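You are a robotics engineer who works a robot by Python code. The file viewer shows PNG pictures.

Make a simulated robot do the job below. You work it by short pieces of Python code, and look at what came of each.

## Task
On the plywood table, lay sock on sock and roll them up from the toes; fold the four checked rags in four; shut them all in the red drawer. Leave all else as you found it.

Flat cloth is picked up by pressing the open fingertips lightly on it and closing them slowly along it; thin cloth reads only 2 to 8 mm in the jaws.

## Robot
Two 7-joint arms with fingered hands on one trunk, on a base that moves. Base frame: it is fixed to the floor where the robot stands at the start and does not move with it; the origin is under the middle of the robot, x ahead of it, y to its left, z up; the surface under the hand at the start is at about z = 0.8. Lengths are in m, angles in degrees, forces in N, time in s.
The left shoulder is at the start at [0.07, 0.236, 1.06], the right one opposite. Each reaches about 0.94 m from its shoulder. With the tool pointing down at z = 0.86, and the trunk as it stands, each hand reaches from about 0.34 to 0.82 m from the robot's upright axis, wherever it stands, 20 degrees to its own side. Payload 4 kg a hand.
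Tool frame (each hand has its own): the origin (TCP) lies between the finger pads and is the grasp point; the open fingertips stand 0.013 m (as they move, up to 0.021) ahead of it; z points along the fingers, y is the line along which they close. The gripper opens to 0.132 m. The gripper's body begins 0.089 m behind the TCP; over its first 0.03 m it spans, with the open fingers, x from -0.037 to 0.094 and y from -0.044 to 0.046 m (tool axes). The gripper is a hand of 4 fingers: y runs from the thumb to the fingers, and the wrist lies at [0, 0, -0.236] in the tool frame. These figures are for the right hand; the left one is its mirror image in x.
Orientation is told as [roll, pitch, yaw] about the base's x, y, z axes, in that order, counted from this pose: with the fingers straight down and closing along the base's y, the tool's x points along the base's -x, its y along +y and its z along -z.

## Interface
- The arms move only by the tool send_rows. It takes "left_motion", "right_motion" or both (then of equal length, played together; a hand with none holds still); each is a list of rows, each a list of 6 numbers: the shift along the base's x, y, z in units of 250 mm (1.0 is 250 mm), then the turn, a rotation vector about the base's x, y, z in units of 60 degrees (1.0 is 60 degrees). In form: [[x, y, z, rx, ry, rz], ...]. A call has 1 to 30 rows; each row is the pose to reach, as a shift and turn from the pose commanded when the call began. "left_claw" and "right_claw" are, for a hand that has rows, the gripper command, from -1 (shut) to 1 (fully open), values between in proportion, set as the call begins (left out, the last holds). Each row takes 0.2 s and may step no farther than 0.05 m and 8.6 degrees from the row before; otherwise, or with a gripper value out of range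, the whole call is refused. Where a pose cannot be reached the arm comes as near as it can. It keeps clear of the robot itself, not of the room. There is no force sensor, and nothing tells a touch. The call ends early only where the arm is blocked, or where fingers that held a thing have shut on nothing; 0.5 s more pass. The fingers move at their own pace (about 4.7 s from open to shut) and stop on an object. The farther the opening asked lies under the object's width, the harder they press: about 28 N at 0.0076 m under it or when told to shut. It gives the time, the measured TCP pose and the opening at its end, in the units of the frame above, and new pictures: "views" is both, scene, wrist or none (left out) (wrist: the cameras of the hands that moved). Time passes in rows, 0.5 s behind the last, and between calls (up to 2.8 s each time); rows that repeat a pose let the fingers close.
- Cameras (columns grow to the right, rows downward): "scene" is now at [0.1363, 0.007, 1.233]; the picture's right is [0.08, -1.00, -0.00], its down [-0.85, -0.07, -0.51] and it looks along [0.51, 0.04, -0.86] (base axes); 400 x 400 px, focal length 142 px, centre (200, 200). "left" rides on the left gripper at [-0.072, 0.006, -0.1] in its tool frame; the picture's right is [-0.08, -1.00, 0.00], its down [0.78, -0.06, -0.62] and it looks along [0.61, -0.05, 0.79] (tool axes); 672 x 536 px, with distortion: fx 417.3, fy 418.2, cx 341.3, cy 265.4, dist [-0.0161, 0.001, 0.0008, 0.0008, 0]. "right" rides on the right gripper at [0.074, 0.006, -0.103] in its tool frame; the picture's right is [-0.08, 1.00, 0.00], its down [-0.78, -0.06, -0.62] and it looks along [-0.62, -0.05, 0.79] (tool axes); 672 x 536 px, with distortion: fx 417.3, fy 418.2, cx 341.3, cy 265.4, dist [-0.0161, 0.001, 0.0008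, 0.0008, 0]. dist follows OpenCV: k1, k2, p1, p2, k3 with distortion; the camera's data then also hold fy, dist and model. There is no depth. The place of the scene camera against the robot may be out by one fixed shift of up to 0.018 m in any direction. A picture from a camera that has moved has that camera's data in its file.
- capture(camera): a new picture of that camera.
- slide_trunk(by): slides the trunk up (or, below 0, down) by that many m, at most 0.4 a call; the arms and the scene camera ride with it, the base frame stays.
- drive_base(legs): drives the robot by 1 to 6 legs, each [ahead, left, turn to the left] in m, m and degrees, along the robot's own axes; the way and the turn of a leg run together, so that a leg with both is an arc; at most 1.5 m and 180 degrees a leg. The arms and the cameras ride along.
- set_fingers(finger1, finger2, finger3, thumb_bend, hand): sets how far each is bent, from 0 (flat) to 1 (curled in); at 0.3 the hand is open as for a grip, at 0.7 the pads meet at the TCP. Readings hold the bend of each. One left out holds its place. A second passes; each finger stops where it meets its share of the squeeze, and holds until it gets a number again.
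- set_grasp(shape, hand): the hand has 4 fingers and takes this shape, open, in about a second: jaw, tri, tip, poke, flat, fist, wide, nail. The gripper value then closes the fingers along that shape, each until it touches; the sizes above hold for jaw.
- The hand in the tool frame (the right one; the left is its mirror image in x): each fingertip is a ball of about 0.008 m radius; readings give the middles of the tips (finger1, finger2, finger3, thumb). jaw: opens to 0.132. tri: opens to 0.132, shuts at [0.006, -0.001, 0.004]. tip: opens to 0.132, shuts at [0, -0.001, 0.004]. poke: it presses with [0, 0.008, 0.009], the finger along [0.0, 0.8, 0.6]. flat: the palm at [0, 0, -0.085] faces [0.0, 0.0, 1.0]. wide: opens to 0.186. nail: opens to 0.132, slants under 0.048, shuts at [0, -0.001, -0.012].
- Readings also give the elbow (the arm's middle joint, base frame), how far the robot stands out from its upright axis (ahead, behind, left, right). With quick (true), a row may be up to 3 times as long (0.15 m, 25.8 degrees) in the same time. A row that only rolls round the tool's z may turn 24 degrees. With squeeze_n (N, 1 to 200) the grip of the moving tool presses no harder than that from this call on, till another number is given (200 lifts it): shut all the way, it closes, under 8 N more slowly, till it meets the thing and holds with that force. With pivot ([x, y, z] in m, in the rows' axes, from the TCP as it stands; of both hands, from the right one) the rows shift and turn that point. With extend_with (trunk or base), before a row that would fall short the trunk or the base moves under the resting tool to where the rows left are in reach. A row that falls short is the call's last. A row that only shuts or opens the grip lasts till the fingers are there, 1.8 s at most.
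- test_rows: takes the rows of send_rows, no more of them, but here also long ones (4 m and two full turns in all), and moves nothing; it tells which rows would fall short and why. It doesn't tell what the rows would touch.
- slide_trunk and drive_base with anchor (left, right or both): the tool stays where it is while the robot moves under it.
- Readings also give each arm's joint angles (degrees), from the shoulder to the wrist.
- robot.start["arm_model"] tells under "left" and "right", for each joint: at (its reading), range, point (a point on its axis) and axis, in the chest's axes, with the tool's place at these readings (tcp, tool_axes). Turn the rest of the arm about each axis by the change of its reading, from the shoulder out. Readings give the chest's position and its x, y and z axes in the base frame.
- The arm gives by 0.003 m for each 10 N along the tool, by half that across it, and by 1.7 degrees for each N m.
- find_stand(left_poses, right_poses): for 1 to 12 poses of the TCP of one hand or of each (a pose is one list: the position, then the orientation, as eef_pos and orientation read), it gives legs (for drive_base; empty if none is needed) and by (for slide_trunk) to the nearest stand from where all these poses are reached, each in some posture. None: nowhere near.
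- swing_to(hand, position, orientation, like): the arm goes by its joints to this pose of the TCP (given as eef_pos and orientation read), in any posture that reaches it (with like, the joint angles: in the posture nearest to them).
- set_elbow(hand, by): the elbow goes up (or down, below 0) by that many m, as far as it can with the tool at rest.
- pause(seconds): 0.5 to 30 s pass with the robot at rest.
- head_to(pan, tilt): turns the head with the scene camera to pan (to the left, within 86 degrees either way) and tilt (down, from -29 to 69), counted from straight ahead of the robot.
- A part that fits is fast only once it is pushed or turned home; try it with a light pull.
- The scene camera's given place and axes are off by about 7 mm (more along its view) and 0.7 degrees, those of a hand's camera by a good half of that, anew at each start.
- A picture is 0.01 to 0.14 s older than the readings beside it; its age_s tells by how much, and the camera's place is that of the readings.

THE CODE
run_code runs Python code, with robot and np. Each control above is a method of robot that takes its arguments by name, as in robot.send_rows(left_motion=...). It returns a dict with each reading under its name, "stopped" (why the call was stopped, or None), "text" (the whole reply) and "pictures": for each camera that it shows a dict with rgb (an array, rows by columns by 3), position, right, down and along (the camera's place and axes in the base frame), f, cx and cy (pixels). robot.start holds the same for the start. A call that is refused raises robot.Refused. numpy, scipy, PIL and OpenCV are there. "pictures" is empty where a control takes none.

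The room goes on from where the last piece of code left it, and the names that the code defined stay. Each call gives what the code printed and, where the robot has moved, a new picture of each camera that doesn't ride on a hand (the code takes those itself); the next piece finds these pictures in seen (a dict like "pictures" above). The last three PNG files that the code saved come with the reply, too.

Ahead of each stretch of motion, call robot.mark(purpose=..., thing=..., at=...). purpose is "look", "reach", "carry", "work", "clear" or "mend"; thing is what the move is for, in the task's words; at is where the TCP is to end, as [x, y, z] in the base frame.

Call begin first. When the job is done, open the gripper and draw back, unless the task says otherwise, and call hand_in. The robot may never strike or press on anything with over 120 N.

Request:
begin()

```text
The code runs in /workdir/runs/start0.
time_s: 0.0
left_eef_pos: [0.5838, 0.2202, 0.8921]
left_orientation: [0.3, 0.5, 0.1]
left_finger_gap: 0.1318
left_shape: jaw
left_bend: [0.3, 0.3, 0.3, 0.3]
left_fingertips: [[-0.0231, 0.0739, 0.0047], [-0.0002, 0.0742, 0.0049], [0.0225, 0.0737, 0.0051], [0.0007, -0.0759, 0.0045]]
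left_joint angles: [129.0, 26.7, -128.7, 88.4, -72.9, 34.8, -125.0]
left_elbow: [0.3321, 0.37, 1.2471]
right_eef_pos: [0.582, -0.1861, 0.8685]
right_orientation: [-0.4, 0.3, 0.2]
right_finger_gap: 0.1318
right_shape: jaw
right_bend: [0.3, 0.3, 0.3, 0.3]
right_fingertips: [[0.0231, 0.0745, 0.0055], [0.0001, 0.0739, 0.005], [-0.0223, 0.0738, 0.0054], [0.0011, -0.0753, 0.0044]]
right_joint angles: [126.2, 24.2, -126.9, 89.9, -70.2, 32.4, 60.4]
right_elbow: [0.3451, -0.355, 1.2379]
trunk travel left (down, up): [-0.54, 0.4]
robot x, y, heading: [0.0005, 0.0004, -0.3]
stands out: [0.69, 0.29, 0.45, 0.44]
chest position: [0.0043, 0.0001, 1.0604]
chest axes: [[1.0, 0.0, -0.0041], [0.0, 1.0, -0.0001], [0.0041, 0.0001, 1.0]]
head pan, tilt: [4.8, 58.8]
at 0 s; pictures: scene
```

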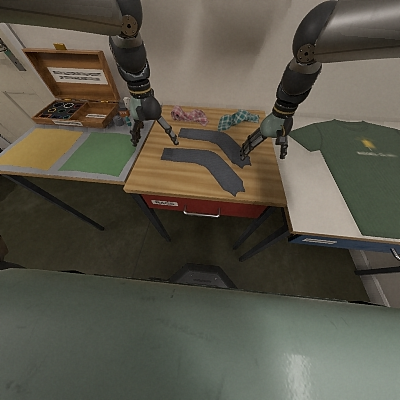

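```python
from PIL import Image
import cv2, json
print(robot.start.keys())
for k,v in robot.start.items():
    if k not in ('pictures','text'): print(k, v)
def save(p,name,s=1):
    im=Image.fromarray(p['rgb'])
    if s!=1: im=im.resize((int(im.width*s),int(im.height*s)),Image.LANCZOS)
    im.save(name)
P={}
for c in ['scene','left','right']:
    r=robot.capture(camera=c)
    P[c]=r['pictures'][c]
    print({k:v for k,v in P[c].items() if k!='rgb'})
save(P['scene'],'scene.png',3);save(P['left'],'left.png',1.5);save(P['right'],'right.png',1.5)
```

```text
dict_keys(['stopped', 'text', 'time_s', 'left_eef_pos', 'left_orientation', 'left_finger_gap', 'left_shape', 'left_bend', 'left_fingertips', 'left_joint angles', 'left_elbow', 'right_eef_pos', 'right_orientation', 'right_finger_gap', 'right_shape', 'right_bend', 'right_fingertips', 'right_joint angles', 'right_elbow', 'trunk travel left (down, up)', 'robot x, y, heading', 'stands out', 'chest position', 'chest axes', 'head pan, tilt', 'pictures', 'arm_model'])
stopped None
time_s 0.0
left_eef_pos [0.5838, 0.2202, 0.8921]
left_orientation [0.3, 0.5, 0.1]
left_finger_gap 0.1318
left_shape jaw
left_bend [0.3, 0.3, 0.3, 0.3]
left_fingertips [[-0.0231, 0.0739, 0.0047], [-0.0002, 0.0742, 0.0049], [0.0225, 0.0737, 0.0051], [0.0007, -0.0759, 0.0045]]
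left_joint angles [129.0, 26.7, -128.7, 88.4, -72.9, 34.8, -125.0]
left_elbow [0.3321, 0.37, 1.2471]
right_eef_pos [0.582, -0.1861, 0.8685]
right_orientation [-0.4, 0.3, 0.2]
right_finger_gap 0.1318
right_shape jaw
right_bend [0.3, 0.3, 0.3, 0.3]
right_fingertips [[0.0231, 0.0745, 0.0055], [0.0001, 0.0739, 0.005], [-0.0223, 0.0738, 0.0054], [0.0011, -0.0753, 0.0044]]
right_joint angles [126.2, 24.2, -126.9, 89.9, -70.2, 32.4, 60.4]
right_elbow [0.3451, -0.355, 1.2379]
trunk travel left (down, up) [-0.54, 0.4]
robot x, y, heading [0.0005, 0.0004, -0.3]
stands out [0.69, 0.29, 0.45, 0.44]
chest position [0.0043, 0.0001, 1.0604]
chest axes [[1.0, 0.0, -0.0041], [0.0, 1.0, -0.0001], [0.0041, 0.0001, 1.0]]
head pan, tilt [4.8, 58.8]
arm_model {'left': {'at': [129.03, 26.7, -128.71, 88.38, -72.88, 34.78, -124.97], 'range': [[-66.0, 170.0], [-23.0, 147.0], [-147.0, 147.0], [2.0, 144.0], [-84.0, 84.0], [-115.0, 115.0], [-172.0, 172.0]], 'point': [[0.0657, 0.1621, 0.0006], [0.0657, 0.2354, 0.0006], [0.1378, 0.2822, 0.0595], [0.3269, 0.3696, 0.1887], [0.5404, 0.1926, 0.1377], [0.5769, 0.2187, 0.0734], [0.5769, 0.219, 0.0184]], 'axis': [[0.0, -1.0, -0.0001], [-0.6329, -0.0001, 0.7743], [-0.6917, -0.4493, -0.5654], [0.2762, 0.5588, -0.7819], [-0.6725, -0.4688, -0.5726], [-0.5748, 0.8183, 0.0052], [0.0007, -0.0058, 1.0]], 'slides': [False, False, False, False, False, False, False], 'tcp': [0.5768, 0.2201, -0.163], 'tool_axes': [[-1.0, -0.002, 0.0007], [-0.002, 1.0, 0.0058], [-0.0007, 0.0058, -1.0]]}, 'right': {'at': [126.16, 24.17, -126.93, 89.92, -70.21, 32.43, 60.43], 'range': [[-66.0, 170.0], [-23.0, 147.0], [-147.0, 147.0], [2.0, 144.0], [-84.0, 84.0], [-115.0, 115.0], [-172.0, 172.0]], 'point': [[0.0657, -0.1624, 0.0005], [0.0657, -0.2356, 0.0005], [0.1422, -0.2783, 0.0569], [0.3403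, -0.355, 0.1794], [0.5372, -0.1637, 0.1155], [0.5741, -0.1848, 0.0496], [0.5743, -0.1852, -0.0054]], 'axis': [[0.0, -1.0, -0.0001], [0.5933, 0.0001, -0.805], [0.7344, -0.4094, 0.5412], [-0.2762, 0.5481, 0.7895], [0.7336, -0.4104, 0.5416], [0.4907, 0.8713, -0.0044], [0.0035, -0.007, -1.0]], 'slides': [False, False, False, False, False, False, False], 'tcp': [0.575, -0.1864, -0.1868], 'tool_axes': [[-1.0, -0.0033, -0.0034], [-0.0033, 1.0, -0.007], [0.0035, -0.007, -1.0]]}}
{'position': array([0.1363, 0.007 , 1.233 ]), 'right': array([ 8.420e-02, -9.964e-01, -2.000e-04]), 'down': array([-0.8545, -0.0721, -0.5145]), 'along': array([ 0.5127,  0.0435, -0.8575]), 'f': 141.6, 'cx': 200.0, 'cy': 200.0, 'age_s': 0.052}
{'position': array([0.6569, 0.2262, 0.9916]), 'right': array([ 0.078 , -0.9969, -0.0059]), 'down': array([-0.7789, -0.0646,  0.6238]), 'along': array([-0.6223, -0.044 , -0.7815]), 'f': 417.3, 'cx': 341.3, 'cy': 265.4, 'fy': 418.2, 'dist': array([-0.0161,  0.001 ,  0.0008,  0.0008,  0.    ]), 'model': 'radial', 'age_s': 0.035}
{'position': array([ 0.5071, -0.1802,  0.9714]), 'right': array([ 0.0756,  0.9971, -0.0078]), 'down': array([ 0.7883, -0.055 ,  0.6129]), 'along': array([ 0.6107, -0.0525, -0.7902]), 'f': 417.3, 'cx': 341.3, 'cy': 265.4, 'fy': 418.2, 'dist': array([-0.0161,  0.001 ,  0.0008,  0.0008,  0.    ]), 'model': 'radial', 'age_s': 0.037}
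at 0 s; pictures: scene.png, left.png, right.png
```

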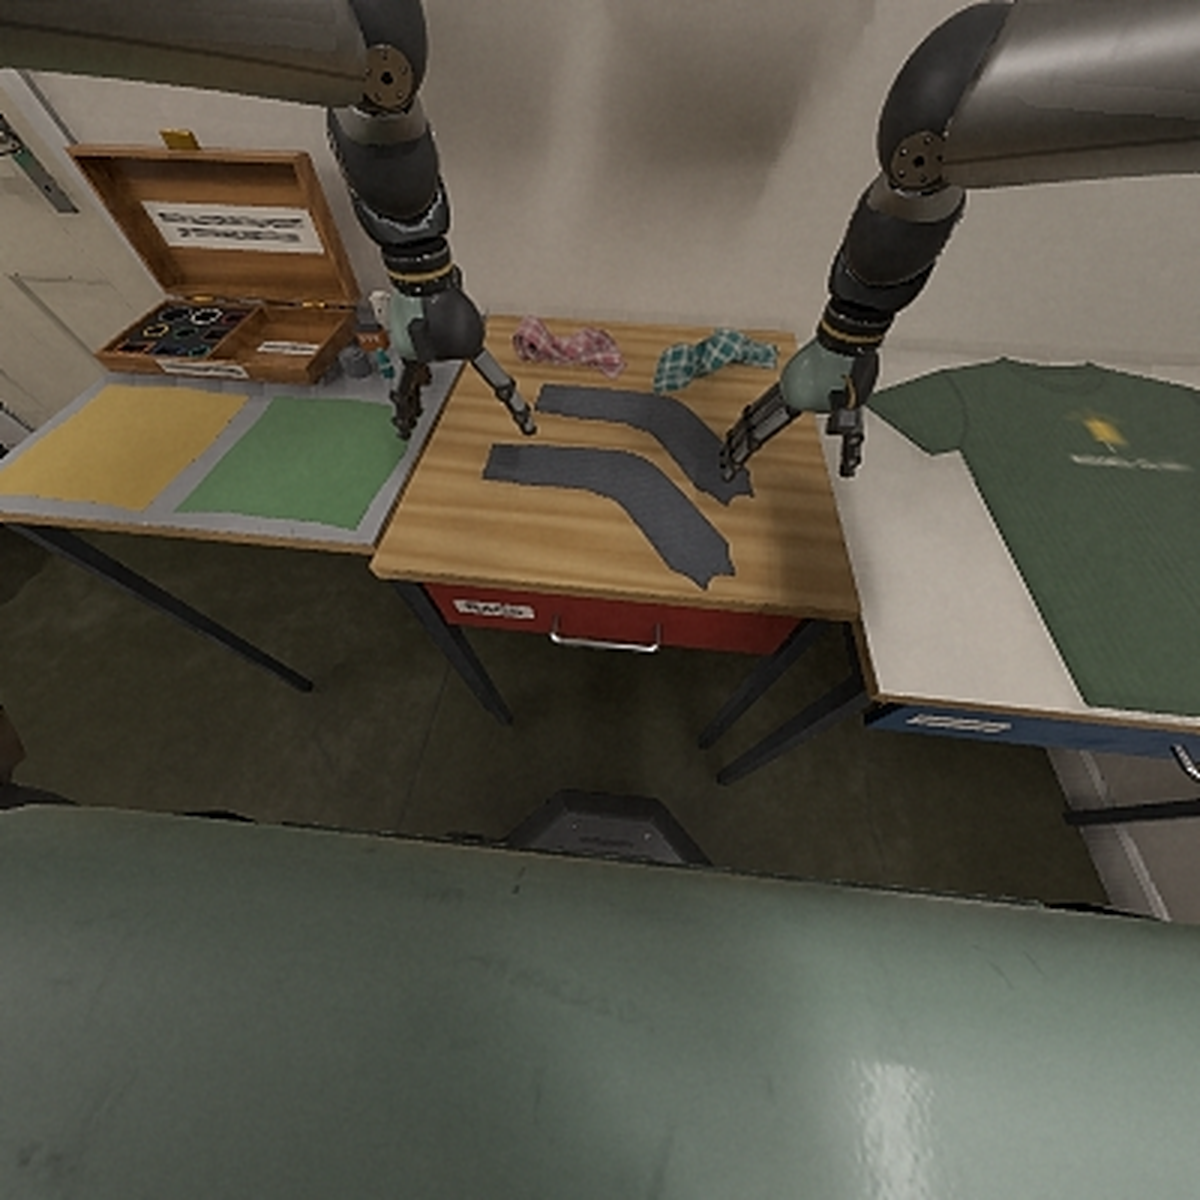

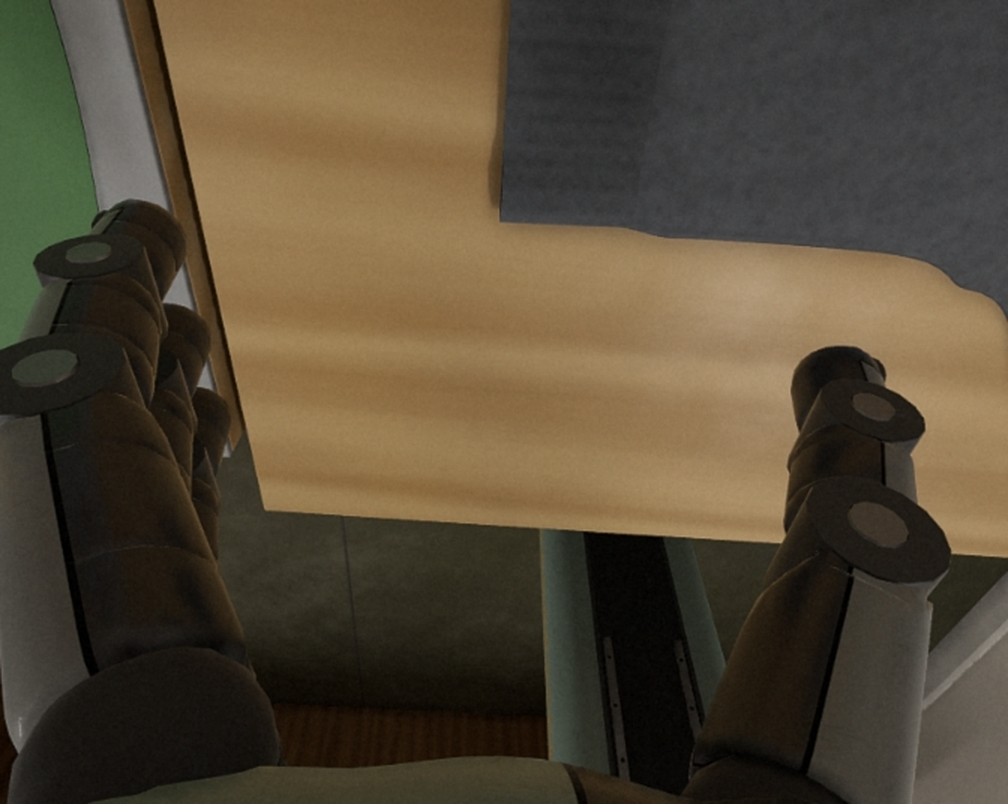

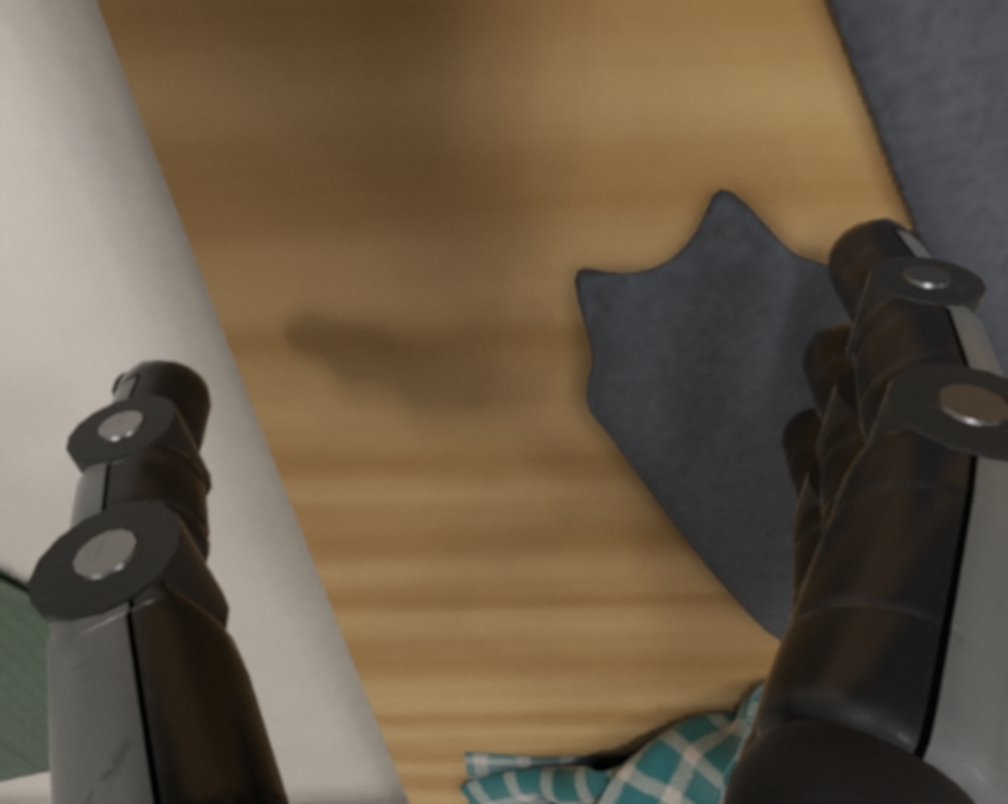

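```python
def ray(p,u,v):
    if 'dist' in p:
        K=np.array([[p['f'],0,p['cx']],[0,p['fy'],p['cy']],[0,0,1]])
        x,y=cv2.undistortPoints(np.array([[[u,v]]],float),K,np.array(p['dist']))[0,0]
    else:
        x=(u-p['cx'])/p['f']; y=(v-p['cy'])/p['f']
    return np.array(p['along'])+x*np.array(p['right'])+y*np.array(p['down'])
def hit(p,u,v,z):
    d=ray(p,u,v); o=np.array(p['position']); return o+d*(z-o[2])/d[2]
def proj(p,X):
    X=np.asarray(X,float); d=X-np.array(p['position'])
    zc=d@np.array(p['along']); x=d@np.array(p['right'])/zc; y=d@np.array(p['down'])/zc
    if 'dist' in p:
        k1,k2,p1,p2,k3=p['dist']; r2=x*x+y*y; g=1+k1*r2+k2*r2*r2+k3*r2**3
        x,y=x*g+2*p1*x*y+p2*(r2+2*x*x), y*g+p1*(r2+2*y*y)+2*p2*x*y
    u=p['cx']+p['f']*x; v=p['cy']+p.get('fy',p['f'])*y
    u=np.where(zc>0.01,u,-1e4)
    return np.stack([u,v],-1)
def top(p,z,x0,x1,y0,y1,res=0.0007,grid=0.05,name=None):
    xs=np.arange(x1,x0,-res); ys=np.arange(y1,y0,-res)
    X,Y=np.meshgrid(xs,ys,indexing='ij')
    uv=proj(p,np.stack([X,Y,np.full_like(X,z)],-1)).astype(np.float32)
    im=cv2.remap(p['rgb'],uv[...,0],uv[...,1],cv2.INTER_CUBIC)
    im=np.ascontiguousarray(im)
    if grid:
        ov=im.copy()
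        for gx in np.arange(np.ceil(x0/grid)*grid,x1,grid):
            r=int(round((x1-gx)/res)); cv2.line(ov,(0,r),(im.shape[1],r),(255,255,255),1)
        for gy in np.arange(np.ceil(y0/grid)*grid,y1,grid):
            c=int(round((y1-gy)/res)); cv2.line(ov,(c,0),(c,im.shape[0]),(255,255,255),1)
        im=cv2.addWeighted(ov,0.3,im,0.7,0)
        for gx in np.arange(np.ceil(x0/grid)*grid,x1,grid):
            r=int(round((x1-gx)/res)); cv2.putText(im,'%.2f'%gx,(2,r-2),0,0.45,(255,255,0),1)
        for gy in np.arange(np.ceil(y0/grid)*grid,y1,grid):
            c=int(round((y1-gy)/res)); cv2.putText(im,'%.2f'%gy,(c+2,12),0,0.45,(255,255,0),1)
    if name: Image.fromarray(im).save(name)
    return im
def crop(p,u0,v0,u1,v1,s,name):
    im=Image.fromarray(p['rgb'][v0:v1,u0:u1]); im=im.resize((int(im.width*s),int(im.height*s)),Image.BICUBIC); im.save(name)
# average several scene pictures to reduce grain
def avg(cam,n=6):
    ps=[robot.capture(camera=cam)['pictures'][cam] for i in range(n)]
    p=dict(ps[-1]); p['rgb']=np.mean([q['rgb'].astype(float) for q in ps],0).round().astype(np.uint8); return p
S=avg('scene')
crop(S,110,90,300,240,6,'a.png')
top(S,0.8,0.3,1.0,-0.4,0.45,name='b.png')
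```

```text
at 0 s; pictures: a.png, b.png
```

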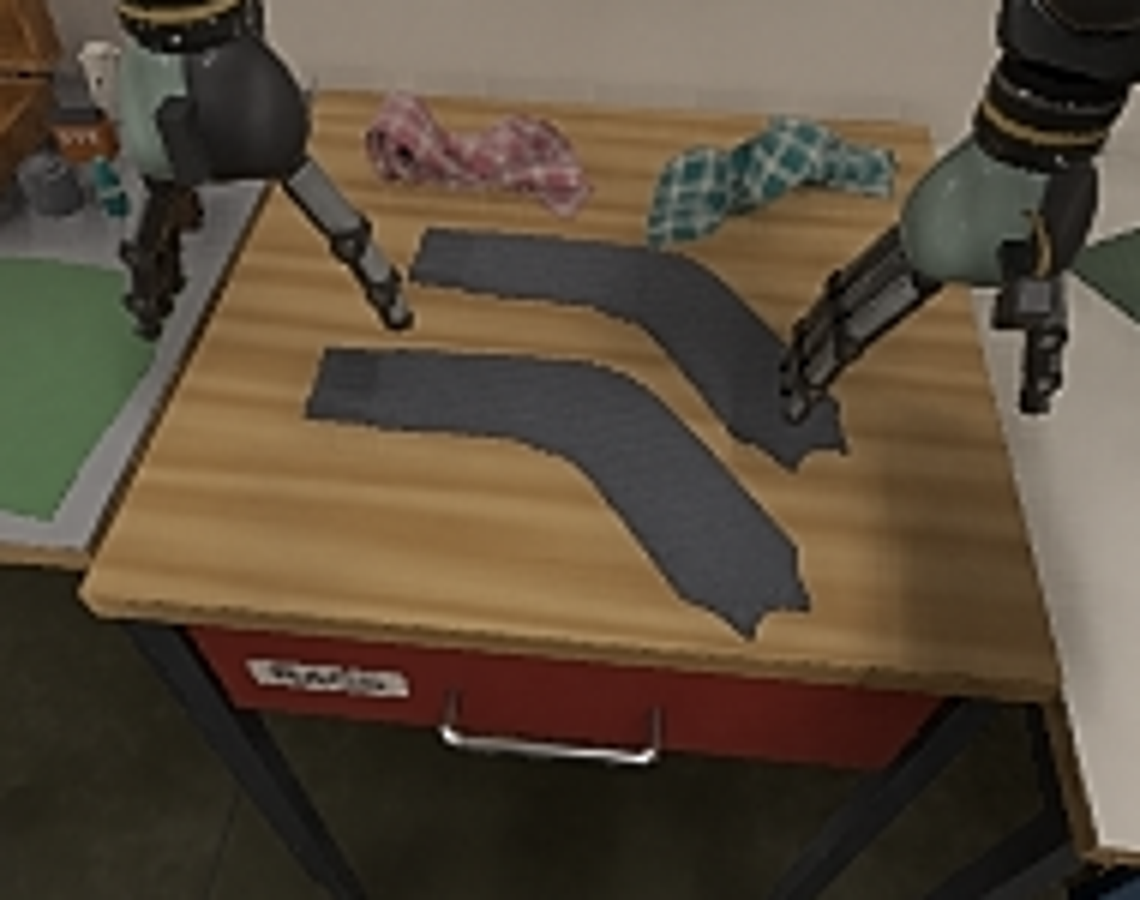

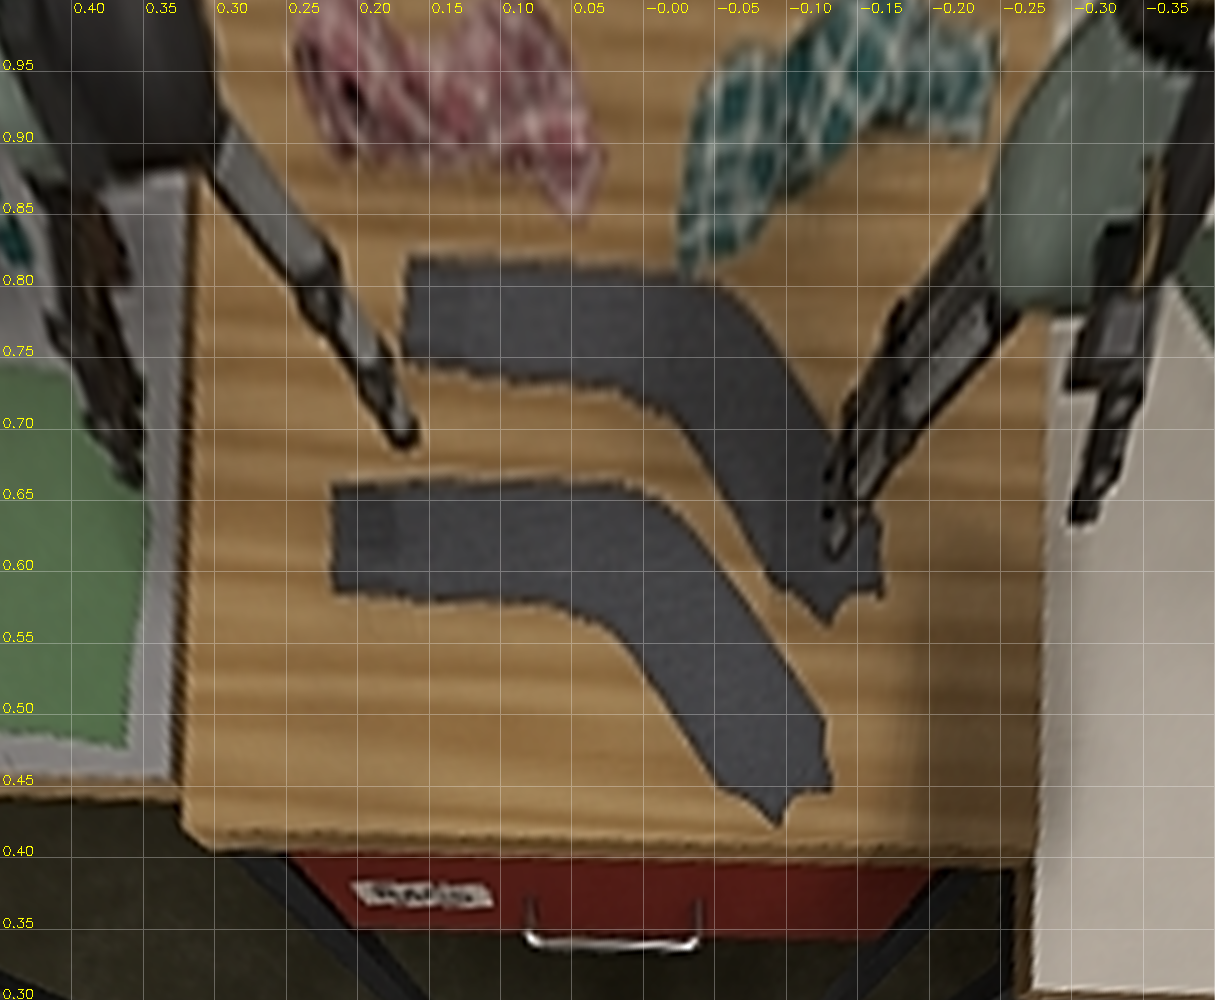

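```python
def tri(obs):
    A=np.zeros((3,3));b=np.zeros(3)
    for p,u,v in obs:
        d=ray(p,u,v); d/=np.linalg.norm(d); M=np.eye(3)-np.outer(d,d); A+=M; b+=M@np.array(p['position'])
    X=np.linalg.solve(A,b)
    return X.round(4),[np.round(proj(p,X)-[u,v],1) for p,u,v in obs]
L=avg('left');R=avg('right')
print(tri([(L,333.3,146.7),(S,110+306/6-.5,90+416/6-.5)]))
print(tri([(L,264/1.5,510/1.5),(S,110+80/6-.5,90+590/6-.5)]))
print(tri([(R,722/1.5,190/1.5),(S,110+797/6-.5,90+472/6-.5)]))
print(tri([(R,577/1.5,270/1.5),(S,110+848/6-.5,90+453/6-.5)]))
top(L,0.8,0.3,0.75,0.0,0.45,name='a.png')
top(R,0.8,0.45,1.0,-0.45,0.05,name='b.png')
```

```text
(array([0.5809, 0.2196, 0.8054]), [array([11.8, -3.4]), array([-1.4,  0.1])])
(array([0.4261, 0.3252, 0.797 ]), [array([ 0.4, -0.2]), array([-0.1, -0. ])])
(array([ 0.5689, -0.1308,  0.7977]), [array([-6.5, -7.3]), array([-0.6, -0.8])])
(array([ 0.5941, -0.1701,  0.7925]), [array([-4.7, -4.3]), array([-0.5, -0.5])])
at 0 s; pictures: a.png, b.png
```

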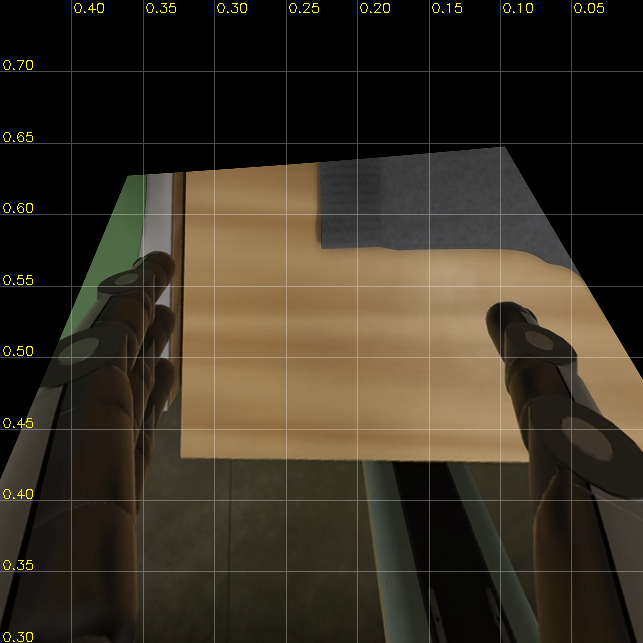

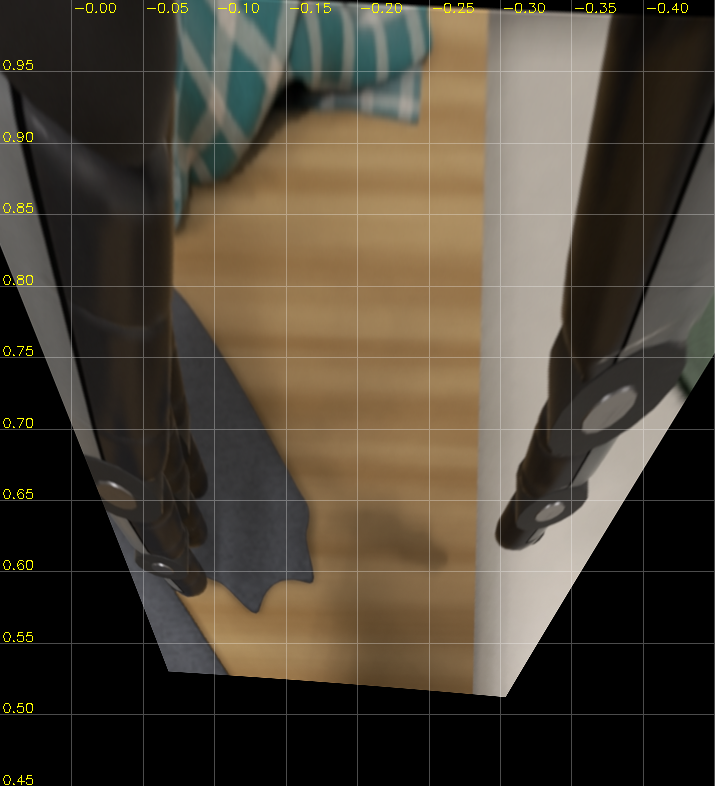

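```python
robot.mark(purpose="look",thing="the other two checked rags",at=[0.582,-0.186,0.8685])
r=robot.head_to(pan=70,tilt=35); A=avg('scene'); save(A,'a.png',3)
r=robot.head_to(pan=-70,tilt=35); B=avg('scene'); save(B,'b.png',3)
print(r['text'])
```

```text
time_s: 4.4
left_eef_pos: [0.5839, 0.2202, 0.8922]
left_orientation: [0.3, 0.6, 0.1]
left_finger_gap: 0.1318
left_shape: jaw
left_bend: [0.3, 0.3, 0.3, 0.3]
left_fingertips: [[-0.0231, 0.0739, 0.0047], [-0.0002, 0.0742, 0.0049], [0.0225, 0.0737, 0.0051], [0.0007, -0.0759, 0.0045]]
left_joint angles: [129.0, 26.6, -128.7, 88.2, -72.9, 34.9, -125.1]
left_elbow: [0.3318, 0.369, 1.247]
right_eef_pos: [0.5821, -0.1861, 0.8686]
right_orientation: [-0.4, 0.3, 0.2]
right_finger_gap: 0.1318
right_shape: jaw
right_bend: [0.3, 0.3, 0.3, 0.3]
right_fingertips: [[0.0231, 0.0745, 0.0055], [0.0001, 0.0739, 0.005], [-0.0223, 0.0738, 0.0054], [0.0011, -0.0753, 0.0044]]
right_joint angles: [126.2, 24.1, -127.0, 89.8, -70.3, 32.5, 60.3]
right_elbow: [0.345, -0.3541, 1.2381]
trunk travel left (down, up): [-0.54, 0.4]
robot x, y, heading: [0.0005, 0.0004, -0.3]
stands out: [0.69, 0.29, 0.45, 0.44]
chest position: [0.0043, 0.0001, 1.0604]
chest axes: [[1.0, 0.0, -0.0041], [0.0, 1.0, -0.0001], [0.0041, 0.0001, 1.0]]
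head pan, tilt: [-70.0, 35.1]
at 4 s; pictures: scene, a.png, b.png
```

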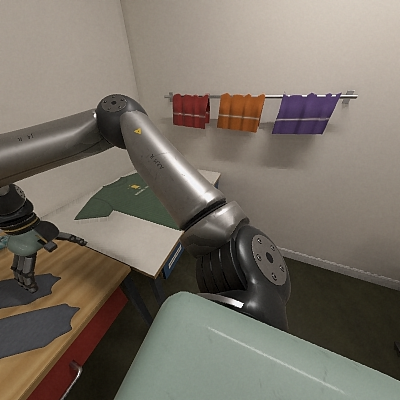

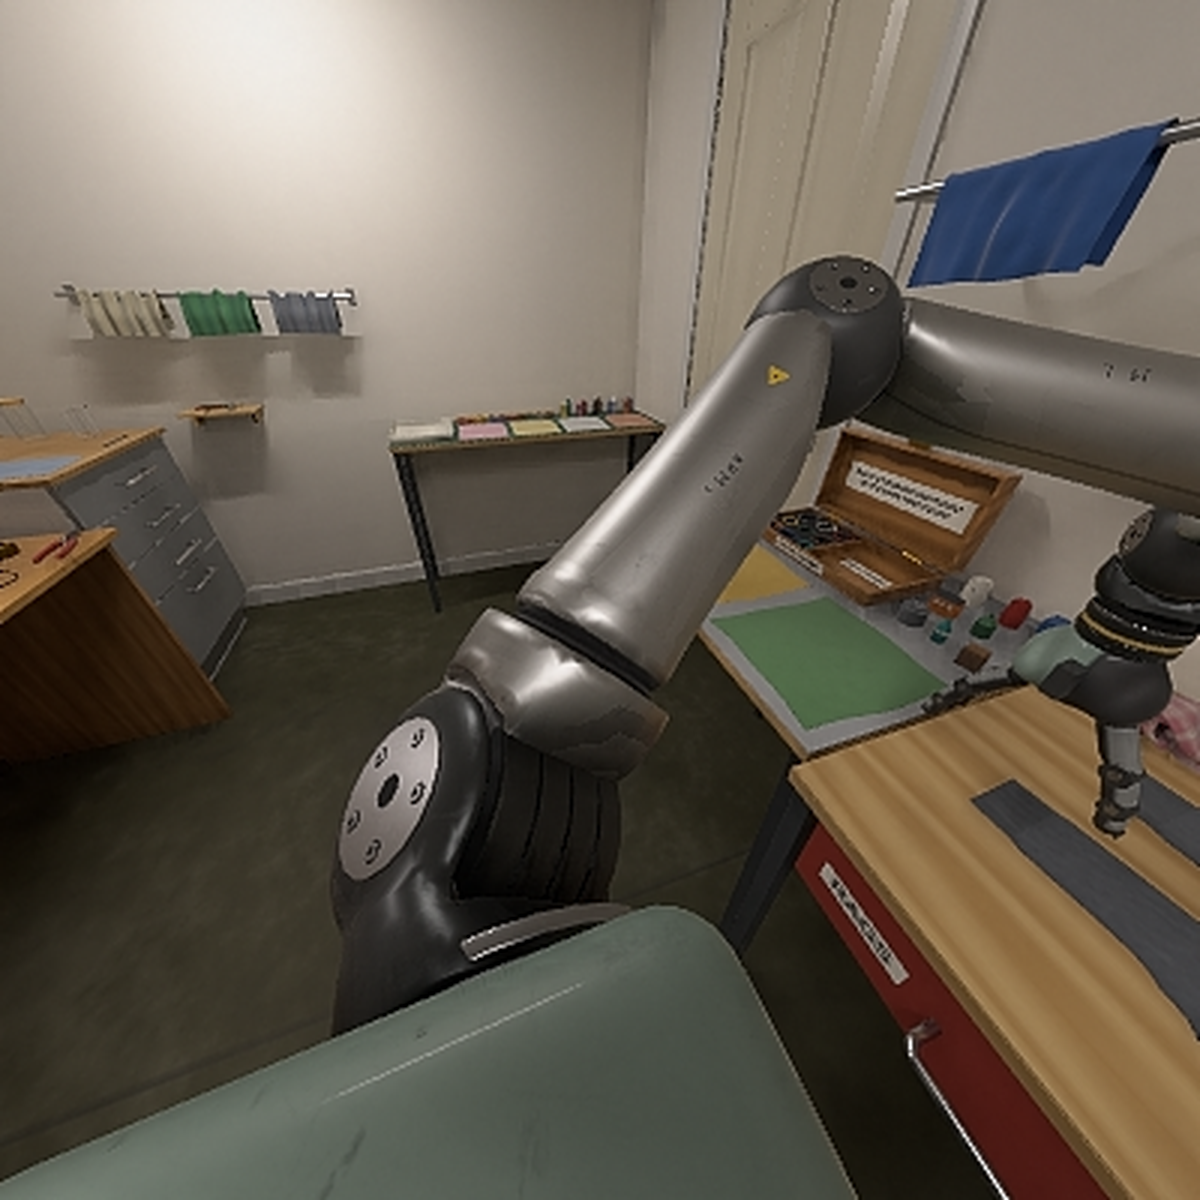

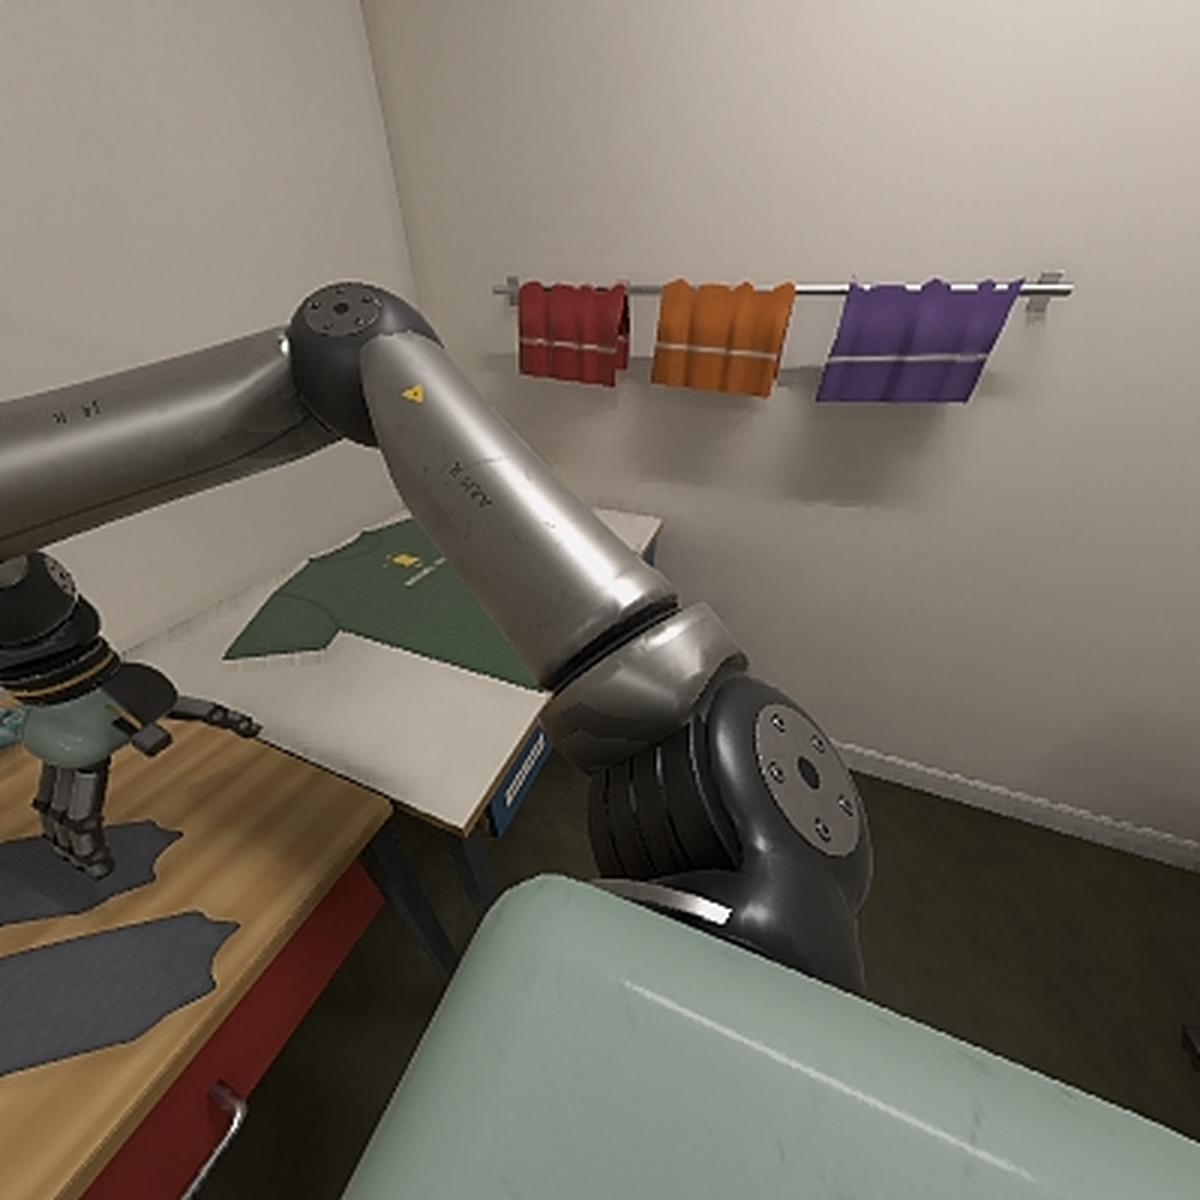

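```python
import time
from scipy.spatial.transform import Rotation as Rot, Slerp
R0=np.diag([-1.,1,-1])
def ori(r,p,y): return Rot.from_euler('xyz',[r,p,y],degrees=True)
def toolR(o): return o.as_matrix()@R0
robot.mark(purpose="look",thing="socks on the plywood table",at=[0.582,-0.186,0.8685])
r=robot.head_to(pan=0,tilt=66)
last=r
CMD={h:[np.array(r[h+'_eef_pos']),ori(*r[h+'_orientation'])] for h in ('left','right')}
S=avg('scene'); print({k:v for k,v in S.items() if k!='rgb'})
top(S,0.8,0.35,1.1,-0.35,0.4,name='b.png')
print(robot.test_rows(left_motion=[[(0.78-0.584)/.25,(0.15-0.22)/.25,(0.82-0.892)/.25,0,0,0]])['text'])
```

```text
{'position': array([1.2500e-01, 2.0000e-04, 1.2235e+00]), 'right': array([ 1.1e-03, -1.0e+00,  1.0e-04]), 'down': array([-0.9157, -0.001 , -0.4019]), 'along': array([ 4.019e-01,  3.000e-04, -9.157e-01]), 'f': 141.6, 'cx': 200.0, 'cy': 200.0, 'age_s': 0.048}
left hand would fall short: row 1 (row 1: joint 3 at its end (1 is at the shoulder); short by 0.075 m and 0.0 degrees; no clear posture reaches the last pose from here; it does with the base 0.1 m ahead and 0.0 to the left; it does with the tool turned by [0.0, -15.0, 0.0] degrees about the base axes; with extend_with the robot looks for a place from which the rows are in reach)
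left fingertips at the last pose, as now bent (base frame): [[0.802, 0.224, 0.816], [0.779, 0.224, 0.816], [0.756, 0.224, 0.816], [0.779, 0.074, 0.816]]
at 6 s; pictures: scene, b.png
```

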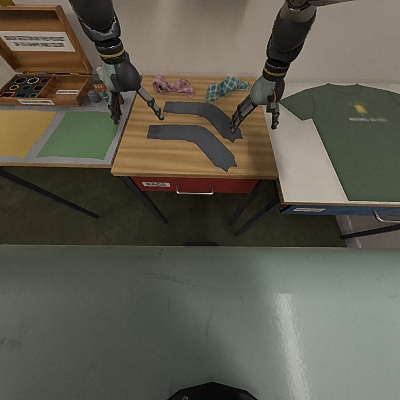

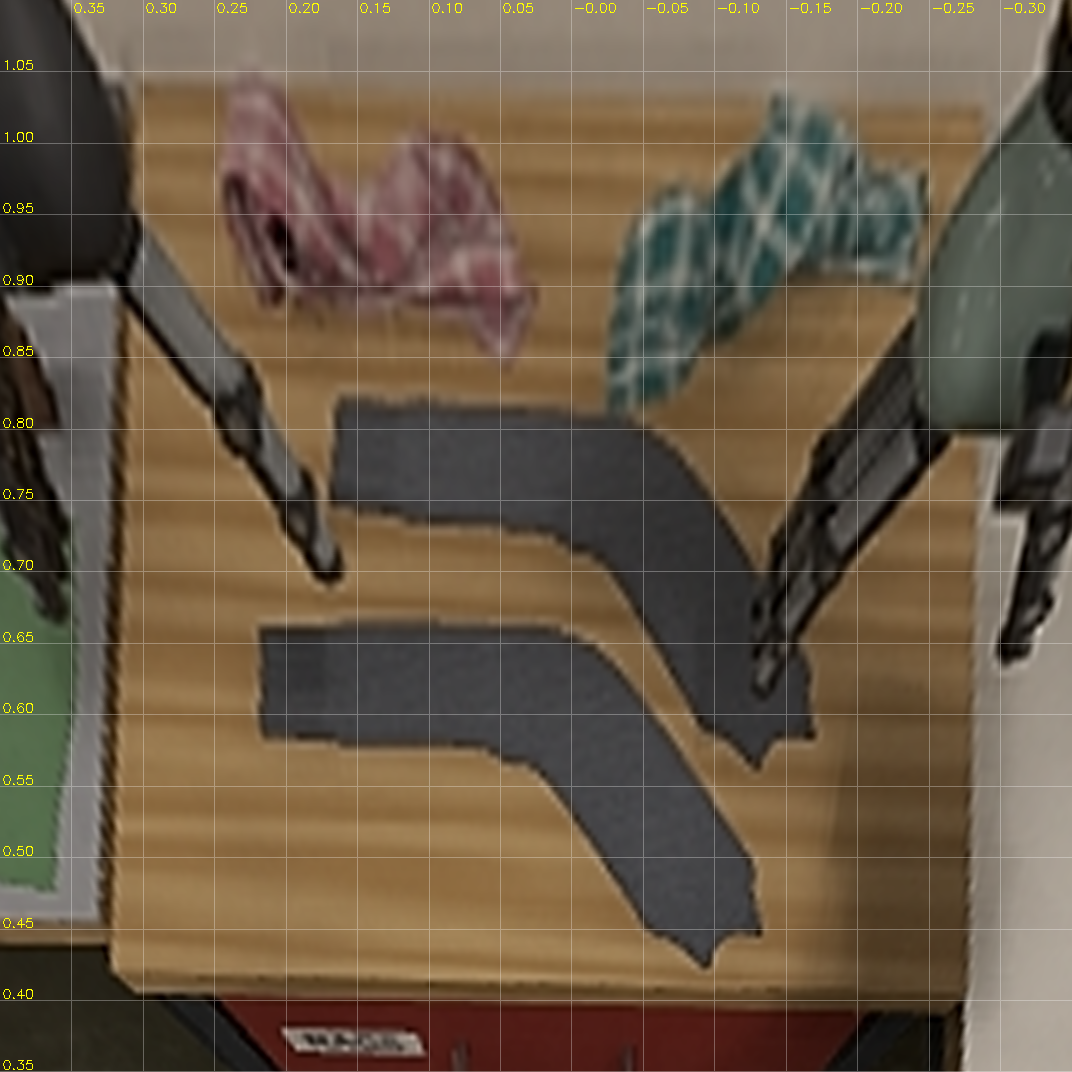

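```python
from scipy.optimize import least_squares
AM=robot.start['arm_model']
def rodr(a,t):
    K=np.array([[0,-a[2],a[1]],[a[2],0,-a[0]],[-a[1],a[0],0]]); return np.eye(3)+np.sin(t)*K+(1-np.cos(t))*K@K
AMn={h:dict(at=np.array(m['at']),rng=np.array(m['range']),pt=np.array(m['point']),ax=np.array(m['axis'])/np.linalg.norm(m['axis'],axis=1)[:,None],tcp=np.array(m['tcp']),R=np.array(m['tool_axes']).T) for h,m in AM.items()}
def fk(h,q,pts=False):
    m=AMn[h]; Rm=np.eye(3); t=np.zeros(3); ps=[]
    for i in range(7):
        ps.append(Rm@m['pt'][i]+t)
        Ri=rodr(m['ax'][i],np.radians(q[i]-m['at'][i])); ti=m['pt'][i]-Ri@m['pt'][i]
        t=Rm@ti+t; Rm=Rm@Ri
    if pts: return Rm@m['tcp']+t,Rm@m['R'],np.array(ps)
    return Rm@m['tcp']+t,Rm@m['R']
def ik(h,pos,o,chest,q0=None,margin=3):
    m=AMn[h]; Rt=toolR(o); p=np.array(pos)-np.array(chest)
    lo=m['rng'][:,0]+margin; hi=m['rng'][:,1]-margin; mid=(lo+hi)/2; half=(hi-lo)/2
    q0=np.clip(m['at'] if q0 is None else q0,lo+.01,hi-.01)
    def f(q):
        a,Rm=fk(h,q); return np.r_[(a-p)*1000,Rot.from_matrix(Rm@Rt.T).as_rotvec()*200,((q-mid)/half)**3*0.3]
    s=least_squares(f,q0,bounds=(lo,hi),max_nfev=60)
    return s.x,np.linalg.norm(s.fun[:6])
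t0=time.time()
for cz in (1.06,1.16,1.26):
    print('chest z',cz)
    for y in (0.25,0.1,-0.05):
        row=[]
        for x in (0.3,0.35,0.45,0.55,0.65,0.7,0.75):
            q,e=ik('left',[x,y,0.815],ori(0,0,90),[0.004,0,cz]); 
            mg=np.min(np.minimum(q-AMn['left']['rng'][:,0],AMn['left']['rng'][:,1]-q))
            row.append('%.2f:e%3.0f m%2.0f'%(x,e,mg))
        print(y,' | '.join(row))
print(time.time()-t0)
```

```text
chest z 1.06
0.25 0.30:e 37 m 3 | 0.35:e  5 m 3 | 0.45:e  0 m14 | 0.55:e  0 m16 | 0.65:e  0 m15 | 0.70:e  0 m 7 | 0.75:e 16 m 3
0.1 0.30:e 13 m 3 | 0.35:e  0 m 7 | 0.45:e  0 m21 | 0.55:e  0 m19 | 0.65:e  0 m16 | 0.70:e  0 m 6 | 0.75:e 21 m 3
-0.05 0.30:e  0 m18 | 0.35:e  0 m24 | 0.45:e  0 m20 | 0.55:e  0 m18 | 0.65:e  0 m 4 | 0.70:e 19 m 3 | 0.75:e 43 m 3
chest z 1.16
0.25 0.30:e 22 m 3 | 0.35:e  0 m 5 | 0.45:e  0 m16 | 0.55:e  0 m18 | 0.65:e  0 m17 | 0.70:e  0 m16 | 0.75:e 14 m 3
0.1 0.30:e  0 m 3 | 0.35:e  0 m11 | 0.45:e  0 m21 | 0.55:e  0 m19 | 0.65:e  0 m19 | 0.70:e  0 m 8 | 0.75:e 21 m 3
-0.05 0.30:e  0 m18 | 0.35:e  0 m21 | 0.45:e  0 m23 | 0.55:e  0 m18 | 0.65:e  0 m 3 | 0.70:e 20 m 3 | 0.75:e 44 m 3
chest z 1.26
0.25 0.30:e  0 m 7 | 0.35:e  0 m15 | 0.45:e  0 m20 | 0.55:e  0 m20 | 0.65:e  0 m19 | 0.70:e  0 m13 | 0.75:e 21 m 3
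0.1 0.30:e  0 m13 | 0.35:e  0 m20 | 0.45:e  0 m22 | 0.55:e  0 m21 | 0.65:e  0 m21 | 0.70:e  2 m 3 | 0.75:e 29 m 3
-0.05 0.30:e  0 m18 | 0.35:e  0 m20 | 0.45:e  0 m21 | 0.55:e  0 m17 | 0.65:e  7 m 3 | 0.70:e 29 m 3 | 0.75:e 55 m 3
3.765876293182373
at 6 s; pictures: none, as the robot has not moved
```

```python
from scipy.interpolate import PchipInterpolator
def sync(r,hands=('left','right')):
    for h in hands: CMD[h]=[np.array(r[h+'_eef_pos']),ori(*r[h+'_orientation'])]
def claw(g): return float(np.clip(g/0.066-1,-1,1))
def brief(r,hands=('left','right')):
    for h in hands:
        p=np.array(r[h+'_eef_pos'])
        print(h,p,r[h+'_orientation'],'err',np.round((p-CMD[h][0])*1000,1),'gap',r[h+'_finger_gap'],'q',r[h+'_joint angles'])
    if r['stopped']: print('STOPPED',r['stopped'])
def plan(W,step=0.035,astep=6.5,minrows=0,hold=0):
    # W: {hand:[(pos,Rot or None),...]} same number of waypoints; smooth path through them
    hs=list(W); n=len(W[hs[0]]); Ps={};Rs={}
    for h in hs:
        ps=[CMD[h][0]]; rs=[CMD[h][1]]
        for p,o in W[h]:
            ps.append(ps[-1] if p is None else np.array(p,float)); rs.append(rs[-1] if o is None else o)
        Ps[h]=np.array(ps); Rs[h]=rs
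    st=np.broadcast_to(step,(n,))
    c=[max([max(np.linalg.norm(Ps[h][i+1]-Ps[h][i])/st[i],np.degrees((Rs[h][i+1]*Rs[h][i].inv()).magnitude())/astep) for h in hs]+[0.5]) for i in range(n)]
    T=np.r_[0,np.cumsum(c)]; N=max(int(np.ceil(T[-1])),minrows)
    while True:
        ts=np.linspace(0,T[-1],N+1)[1:]; ts[-1]=T[-1]; out={}; ok=True
        for h in hs:
            pp=PchipInterpolator(T,Ps[h])(ts) if n>1 else Ps[h][0]+np.outer(ts/T[-1],Ps[h][1]-Ps[h][0])
            rr=Slerp(T,Rot.concatenate(Rs[h]))(ts)
            out[h]=[(pp[i],rr[i]) for i in range(N)]
            if np.max(np.linalg.norm(np.diff(np.vstack([Ps[h][0],pp]),axis=0),axis=1))>0.049: ok=False
        if ok: break
        N+=1
    for h in hs: out[h]+= [out[h][-1]]*hold
    return out
def torows(h,seq):
    p0,o0=CMD[h]
    return [[float(v) for v in np.r_[(p-p0)/0.25,np.degrees((o*o0.inv()).as_rotvec())/60]] for p,o in seq]
def test(seqs):
    n=len(next(iter(seqs.values()))); idx=np.unique(np.linspace(0,n-1,min(n,30)).round().astype(int))
    t=robot.test_rows(**{h+'_motion':torows(h,[s[i] for i in idx]) for h,s in seqs.items()})['text']
    return '\n'.join(l for l in t.split('\n') if 'fingertips at' not in l)
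def play(seqs,gaps=None,quiet=False,**kw):
    global last
    n=len(next(iter(seqs.values()))); k=int(np.ceil(n/30)); cuts=np.linspace(0,n,k+1).round().astype(int)
    for a,b in zip(cuts[:-1],cuts[1:]):
        args={h+'_motion':torows(h,s[a:b]) for h,s in seqs.items()}
        if gaps and a==0:
            for h,g in gaps.items(): args[h+'_claw']=claw(g)
        r=robot.send_rows(**args,**kw); last=r
        for h,s in seqs.items(): CMD[h]=[s[b-1][0].copy(),s[b-1][1]]
        if r['stopped'] or 'short' in r['text']:
            print(r['text'][:700]); break
    if not quiet: brief(r,list(seqs))
    return r
def go(L=None,R=None,gl=None,gr=None,step=0.035,astep=6.5,minrows=0,hold=0,check=True,**kw):
    W={}
    if L is not None: W['left']=L
    if R is not None: W['right']=R
    seqs=plan(W,step,astep,minrows,hold)
    if check:
        t=test(seqs)
        if 'would fall short' in t: print(t); raise RuntimeError('unreachable')
    gaps={}
    if gl is not None: gaps['left']=gl
    if gr is not None: gaps['right']=gr
    return play(seqs,gaps,**kw)
robot.mark(purpose="reach",thing="the far sock",at=[0.78,0.127,0.86])
r=robot.drive_base(legs=[[0.13,0,0]]); sync(r); print(r['text'])
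S=avg('scene'); top(S,0.8,0.35,1.1,-0.35,0.4,name='b.png')
```

```text
time_s: 8.0
left_eef_pos: [0.7135, 0.2203, 0.8913]
left_orientation: [0.3, 0.7, 0.1]
left_finger_gap: 0.1318
left_shape: jaw
left_bend: [0.3, 0.3, 0.3, 0.3]
left_fingertips: [[-0.0231, 0.0739, 0.0047], [-0.0002, 0.0742, 0.0049], [0.0225, 0.0737, 0.0051], [0.0007, -0.0759, 0.0045]]
left_joint angles: [129.0, 26.6, -128.8, 88.2, -72.9, 34.9, -125.1]
left_elbow: [0.461, 0.3691, 1.2471]
right_eef_pos: [0.7114, -0.1862, 0.8676]
right_orientation: [-0.4, 0.4, 0.2]
right_finger_gap: 0.1318
right_shape: jaw
right_bend: [0.3, 0.3, 0.3, 0.3]
right_fingertips: [[0.0231, 0.0745, 0.0055], [0.0001, 0.0739, 0.005], [-0.0223, 0.0738, 0.0054], [0.0011, -0.0753, 0.0044]]
right_joint angles: [126.1, 24.0, -127.0, 89.7, -70.2, 32.6, 60.3]
right_elbow: [0.4741, -0.3541, 1.238]
trunk travel left (down, up): [-0.54, 0.4]
robot x, y, heading: [0.1278, 0.0002, 0.3]
stands out: [0.69, 0.29, 0.45, 0.44]
chest position: [0.1338, -0.0001, 1.0602]
chest axes: [[1.0, 0.0, -0.0049], [0.0, 1.0, -0.0001], [0.0049, 0.0001, 1.0]]
head pan, tilt: [0.1, 66.1]
at 8 s; pictures: scene, b.png
```

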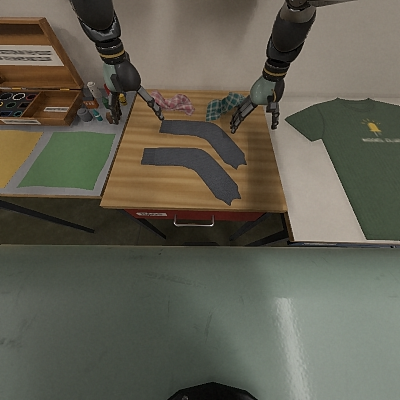

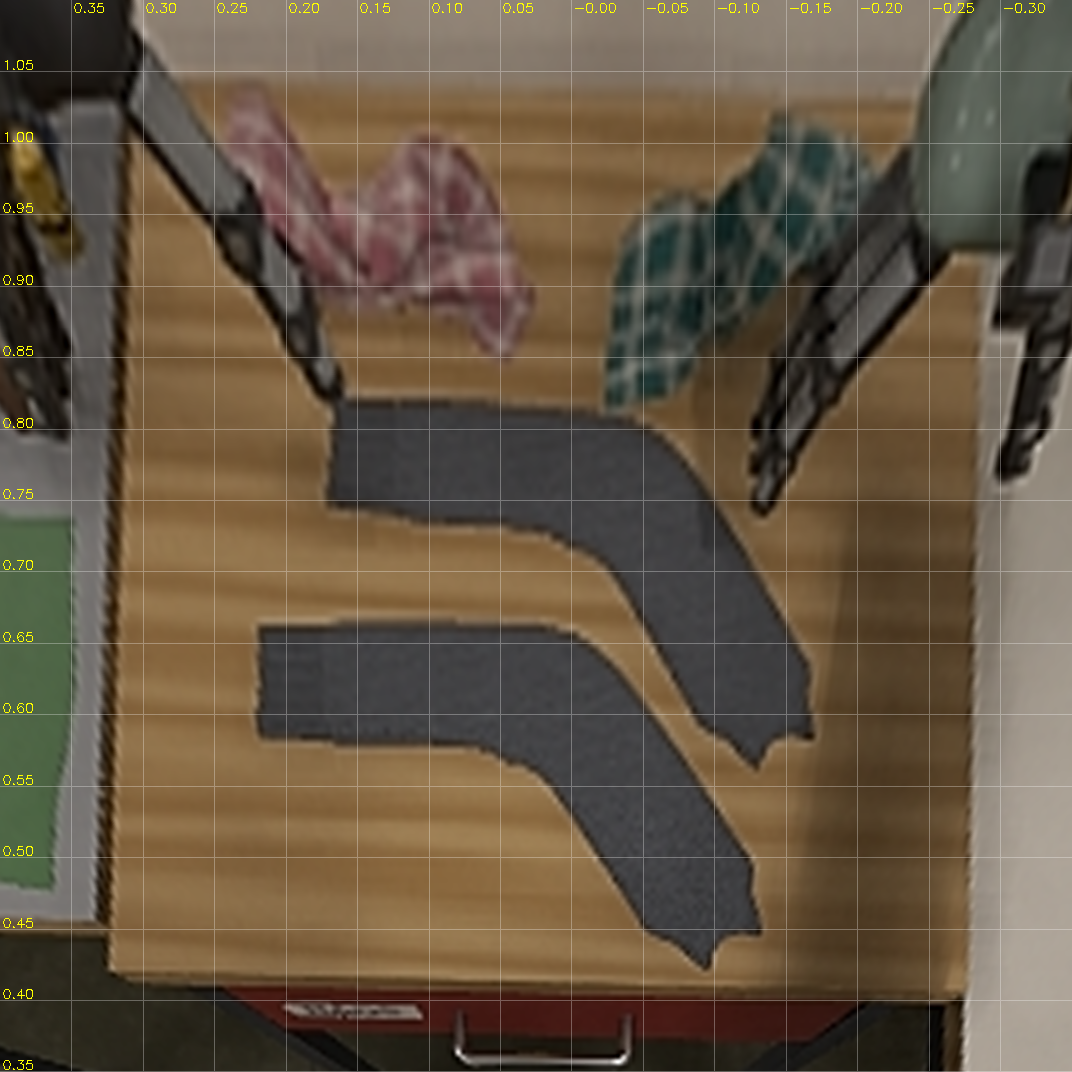

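```python
S0=S
L1=avg('left',3);R1=avg('right',3)
top(L1,0.8,0.4,0.9,-0.1,0.4,name='a.png')
top(R1,0.8,0.6,1.1,-0.4,0.1,name='b.png')
# two views of the left camera -> table height
im=np.hstack([L1['rgb'],R1['rgb']]); Image.fromarray(im).save('c.png')
```

```text
at 8 s; pictures: a.png, b.png, c.png
```

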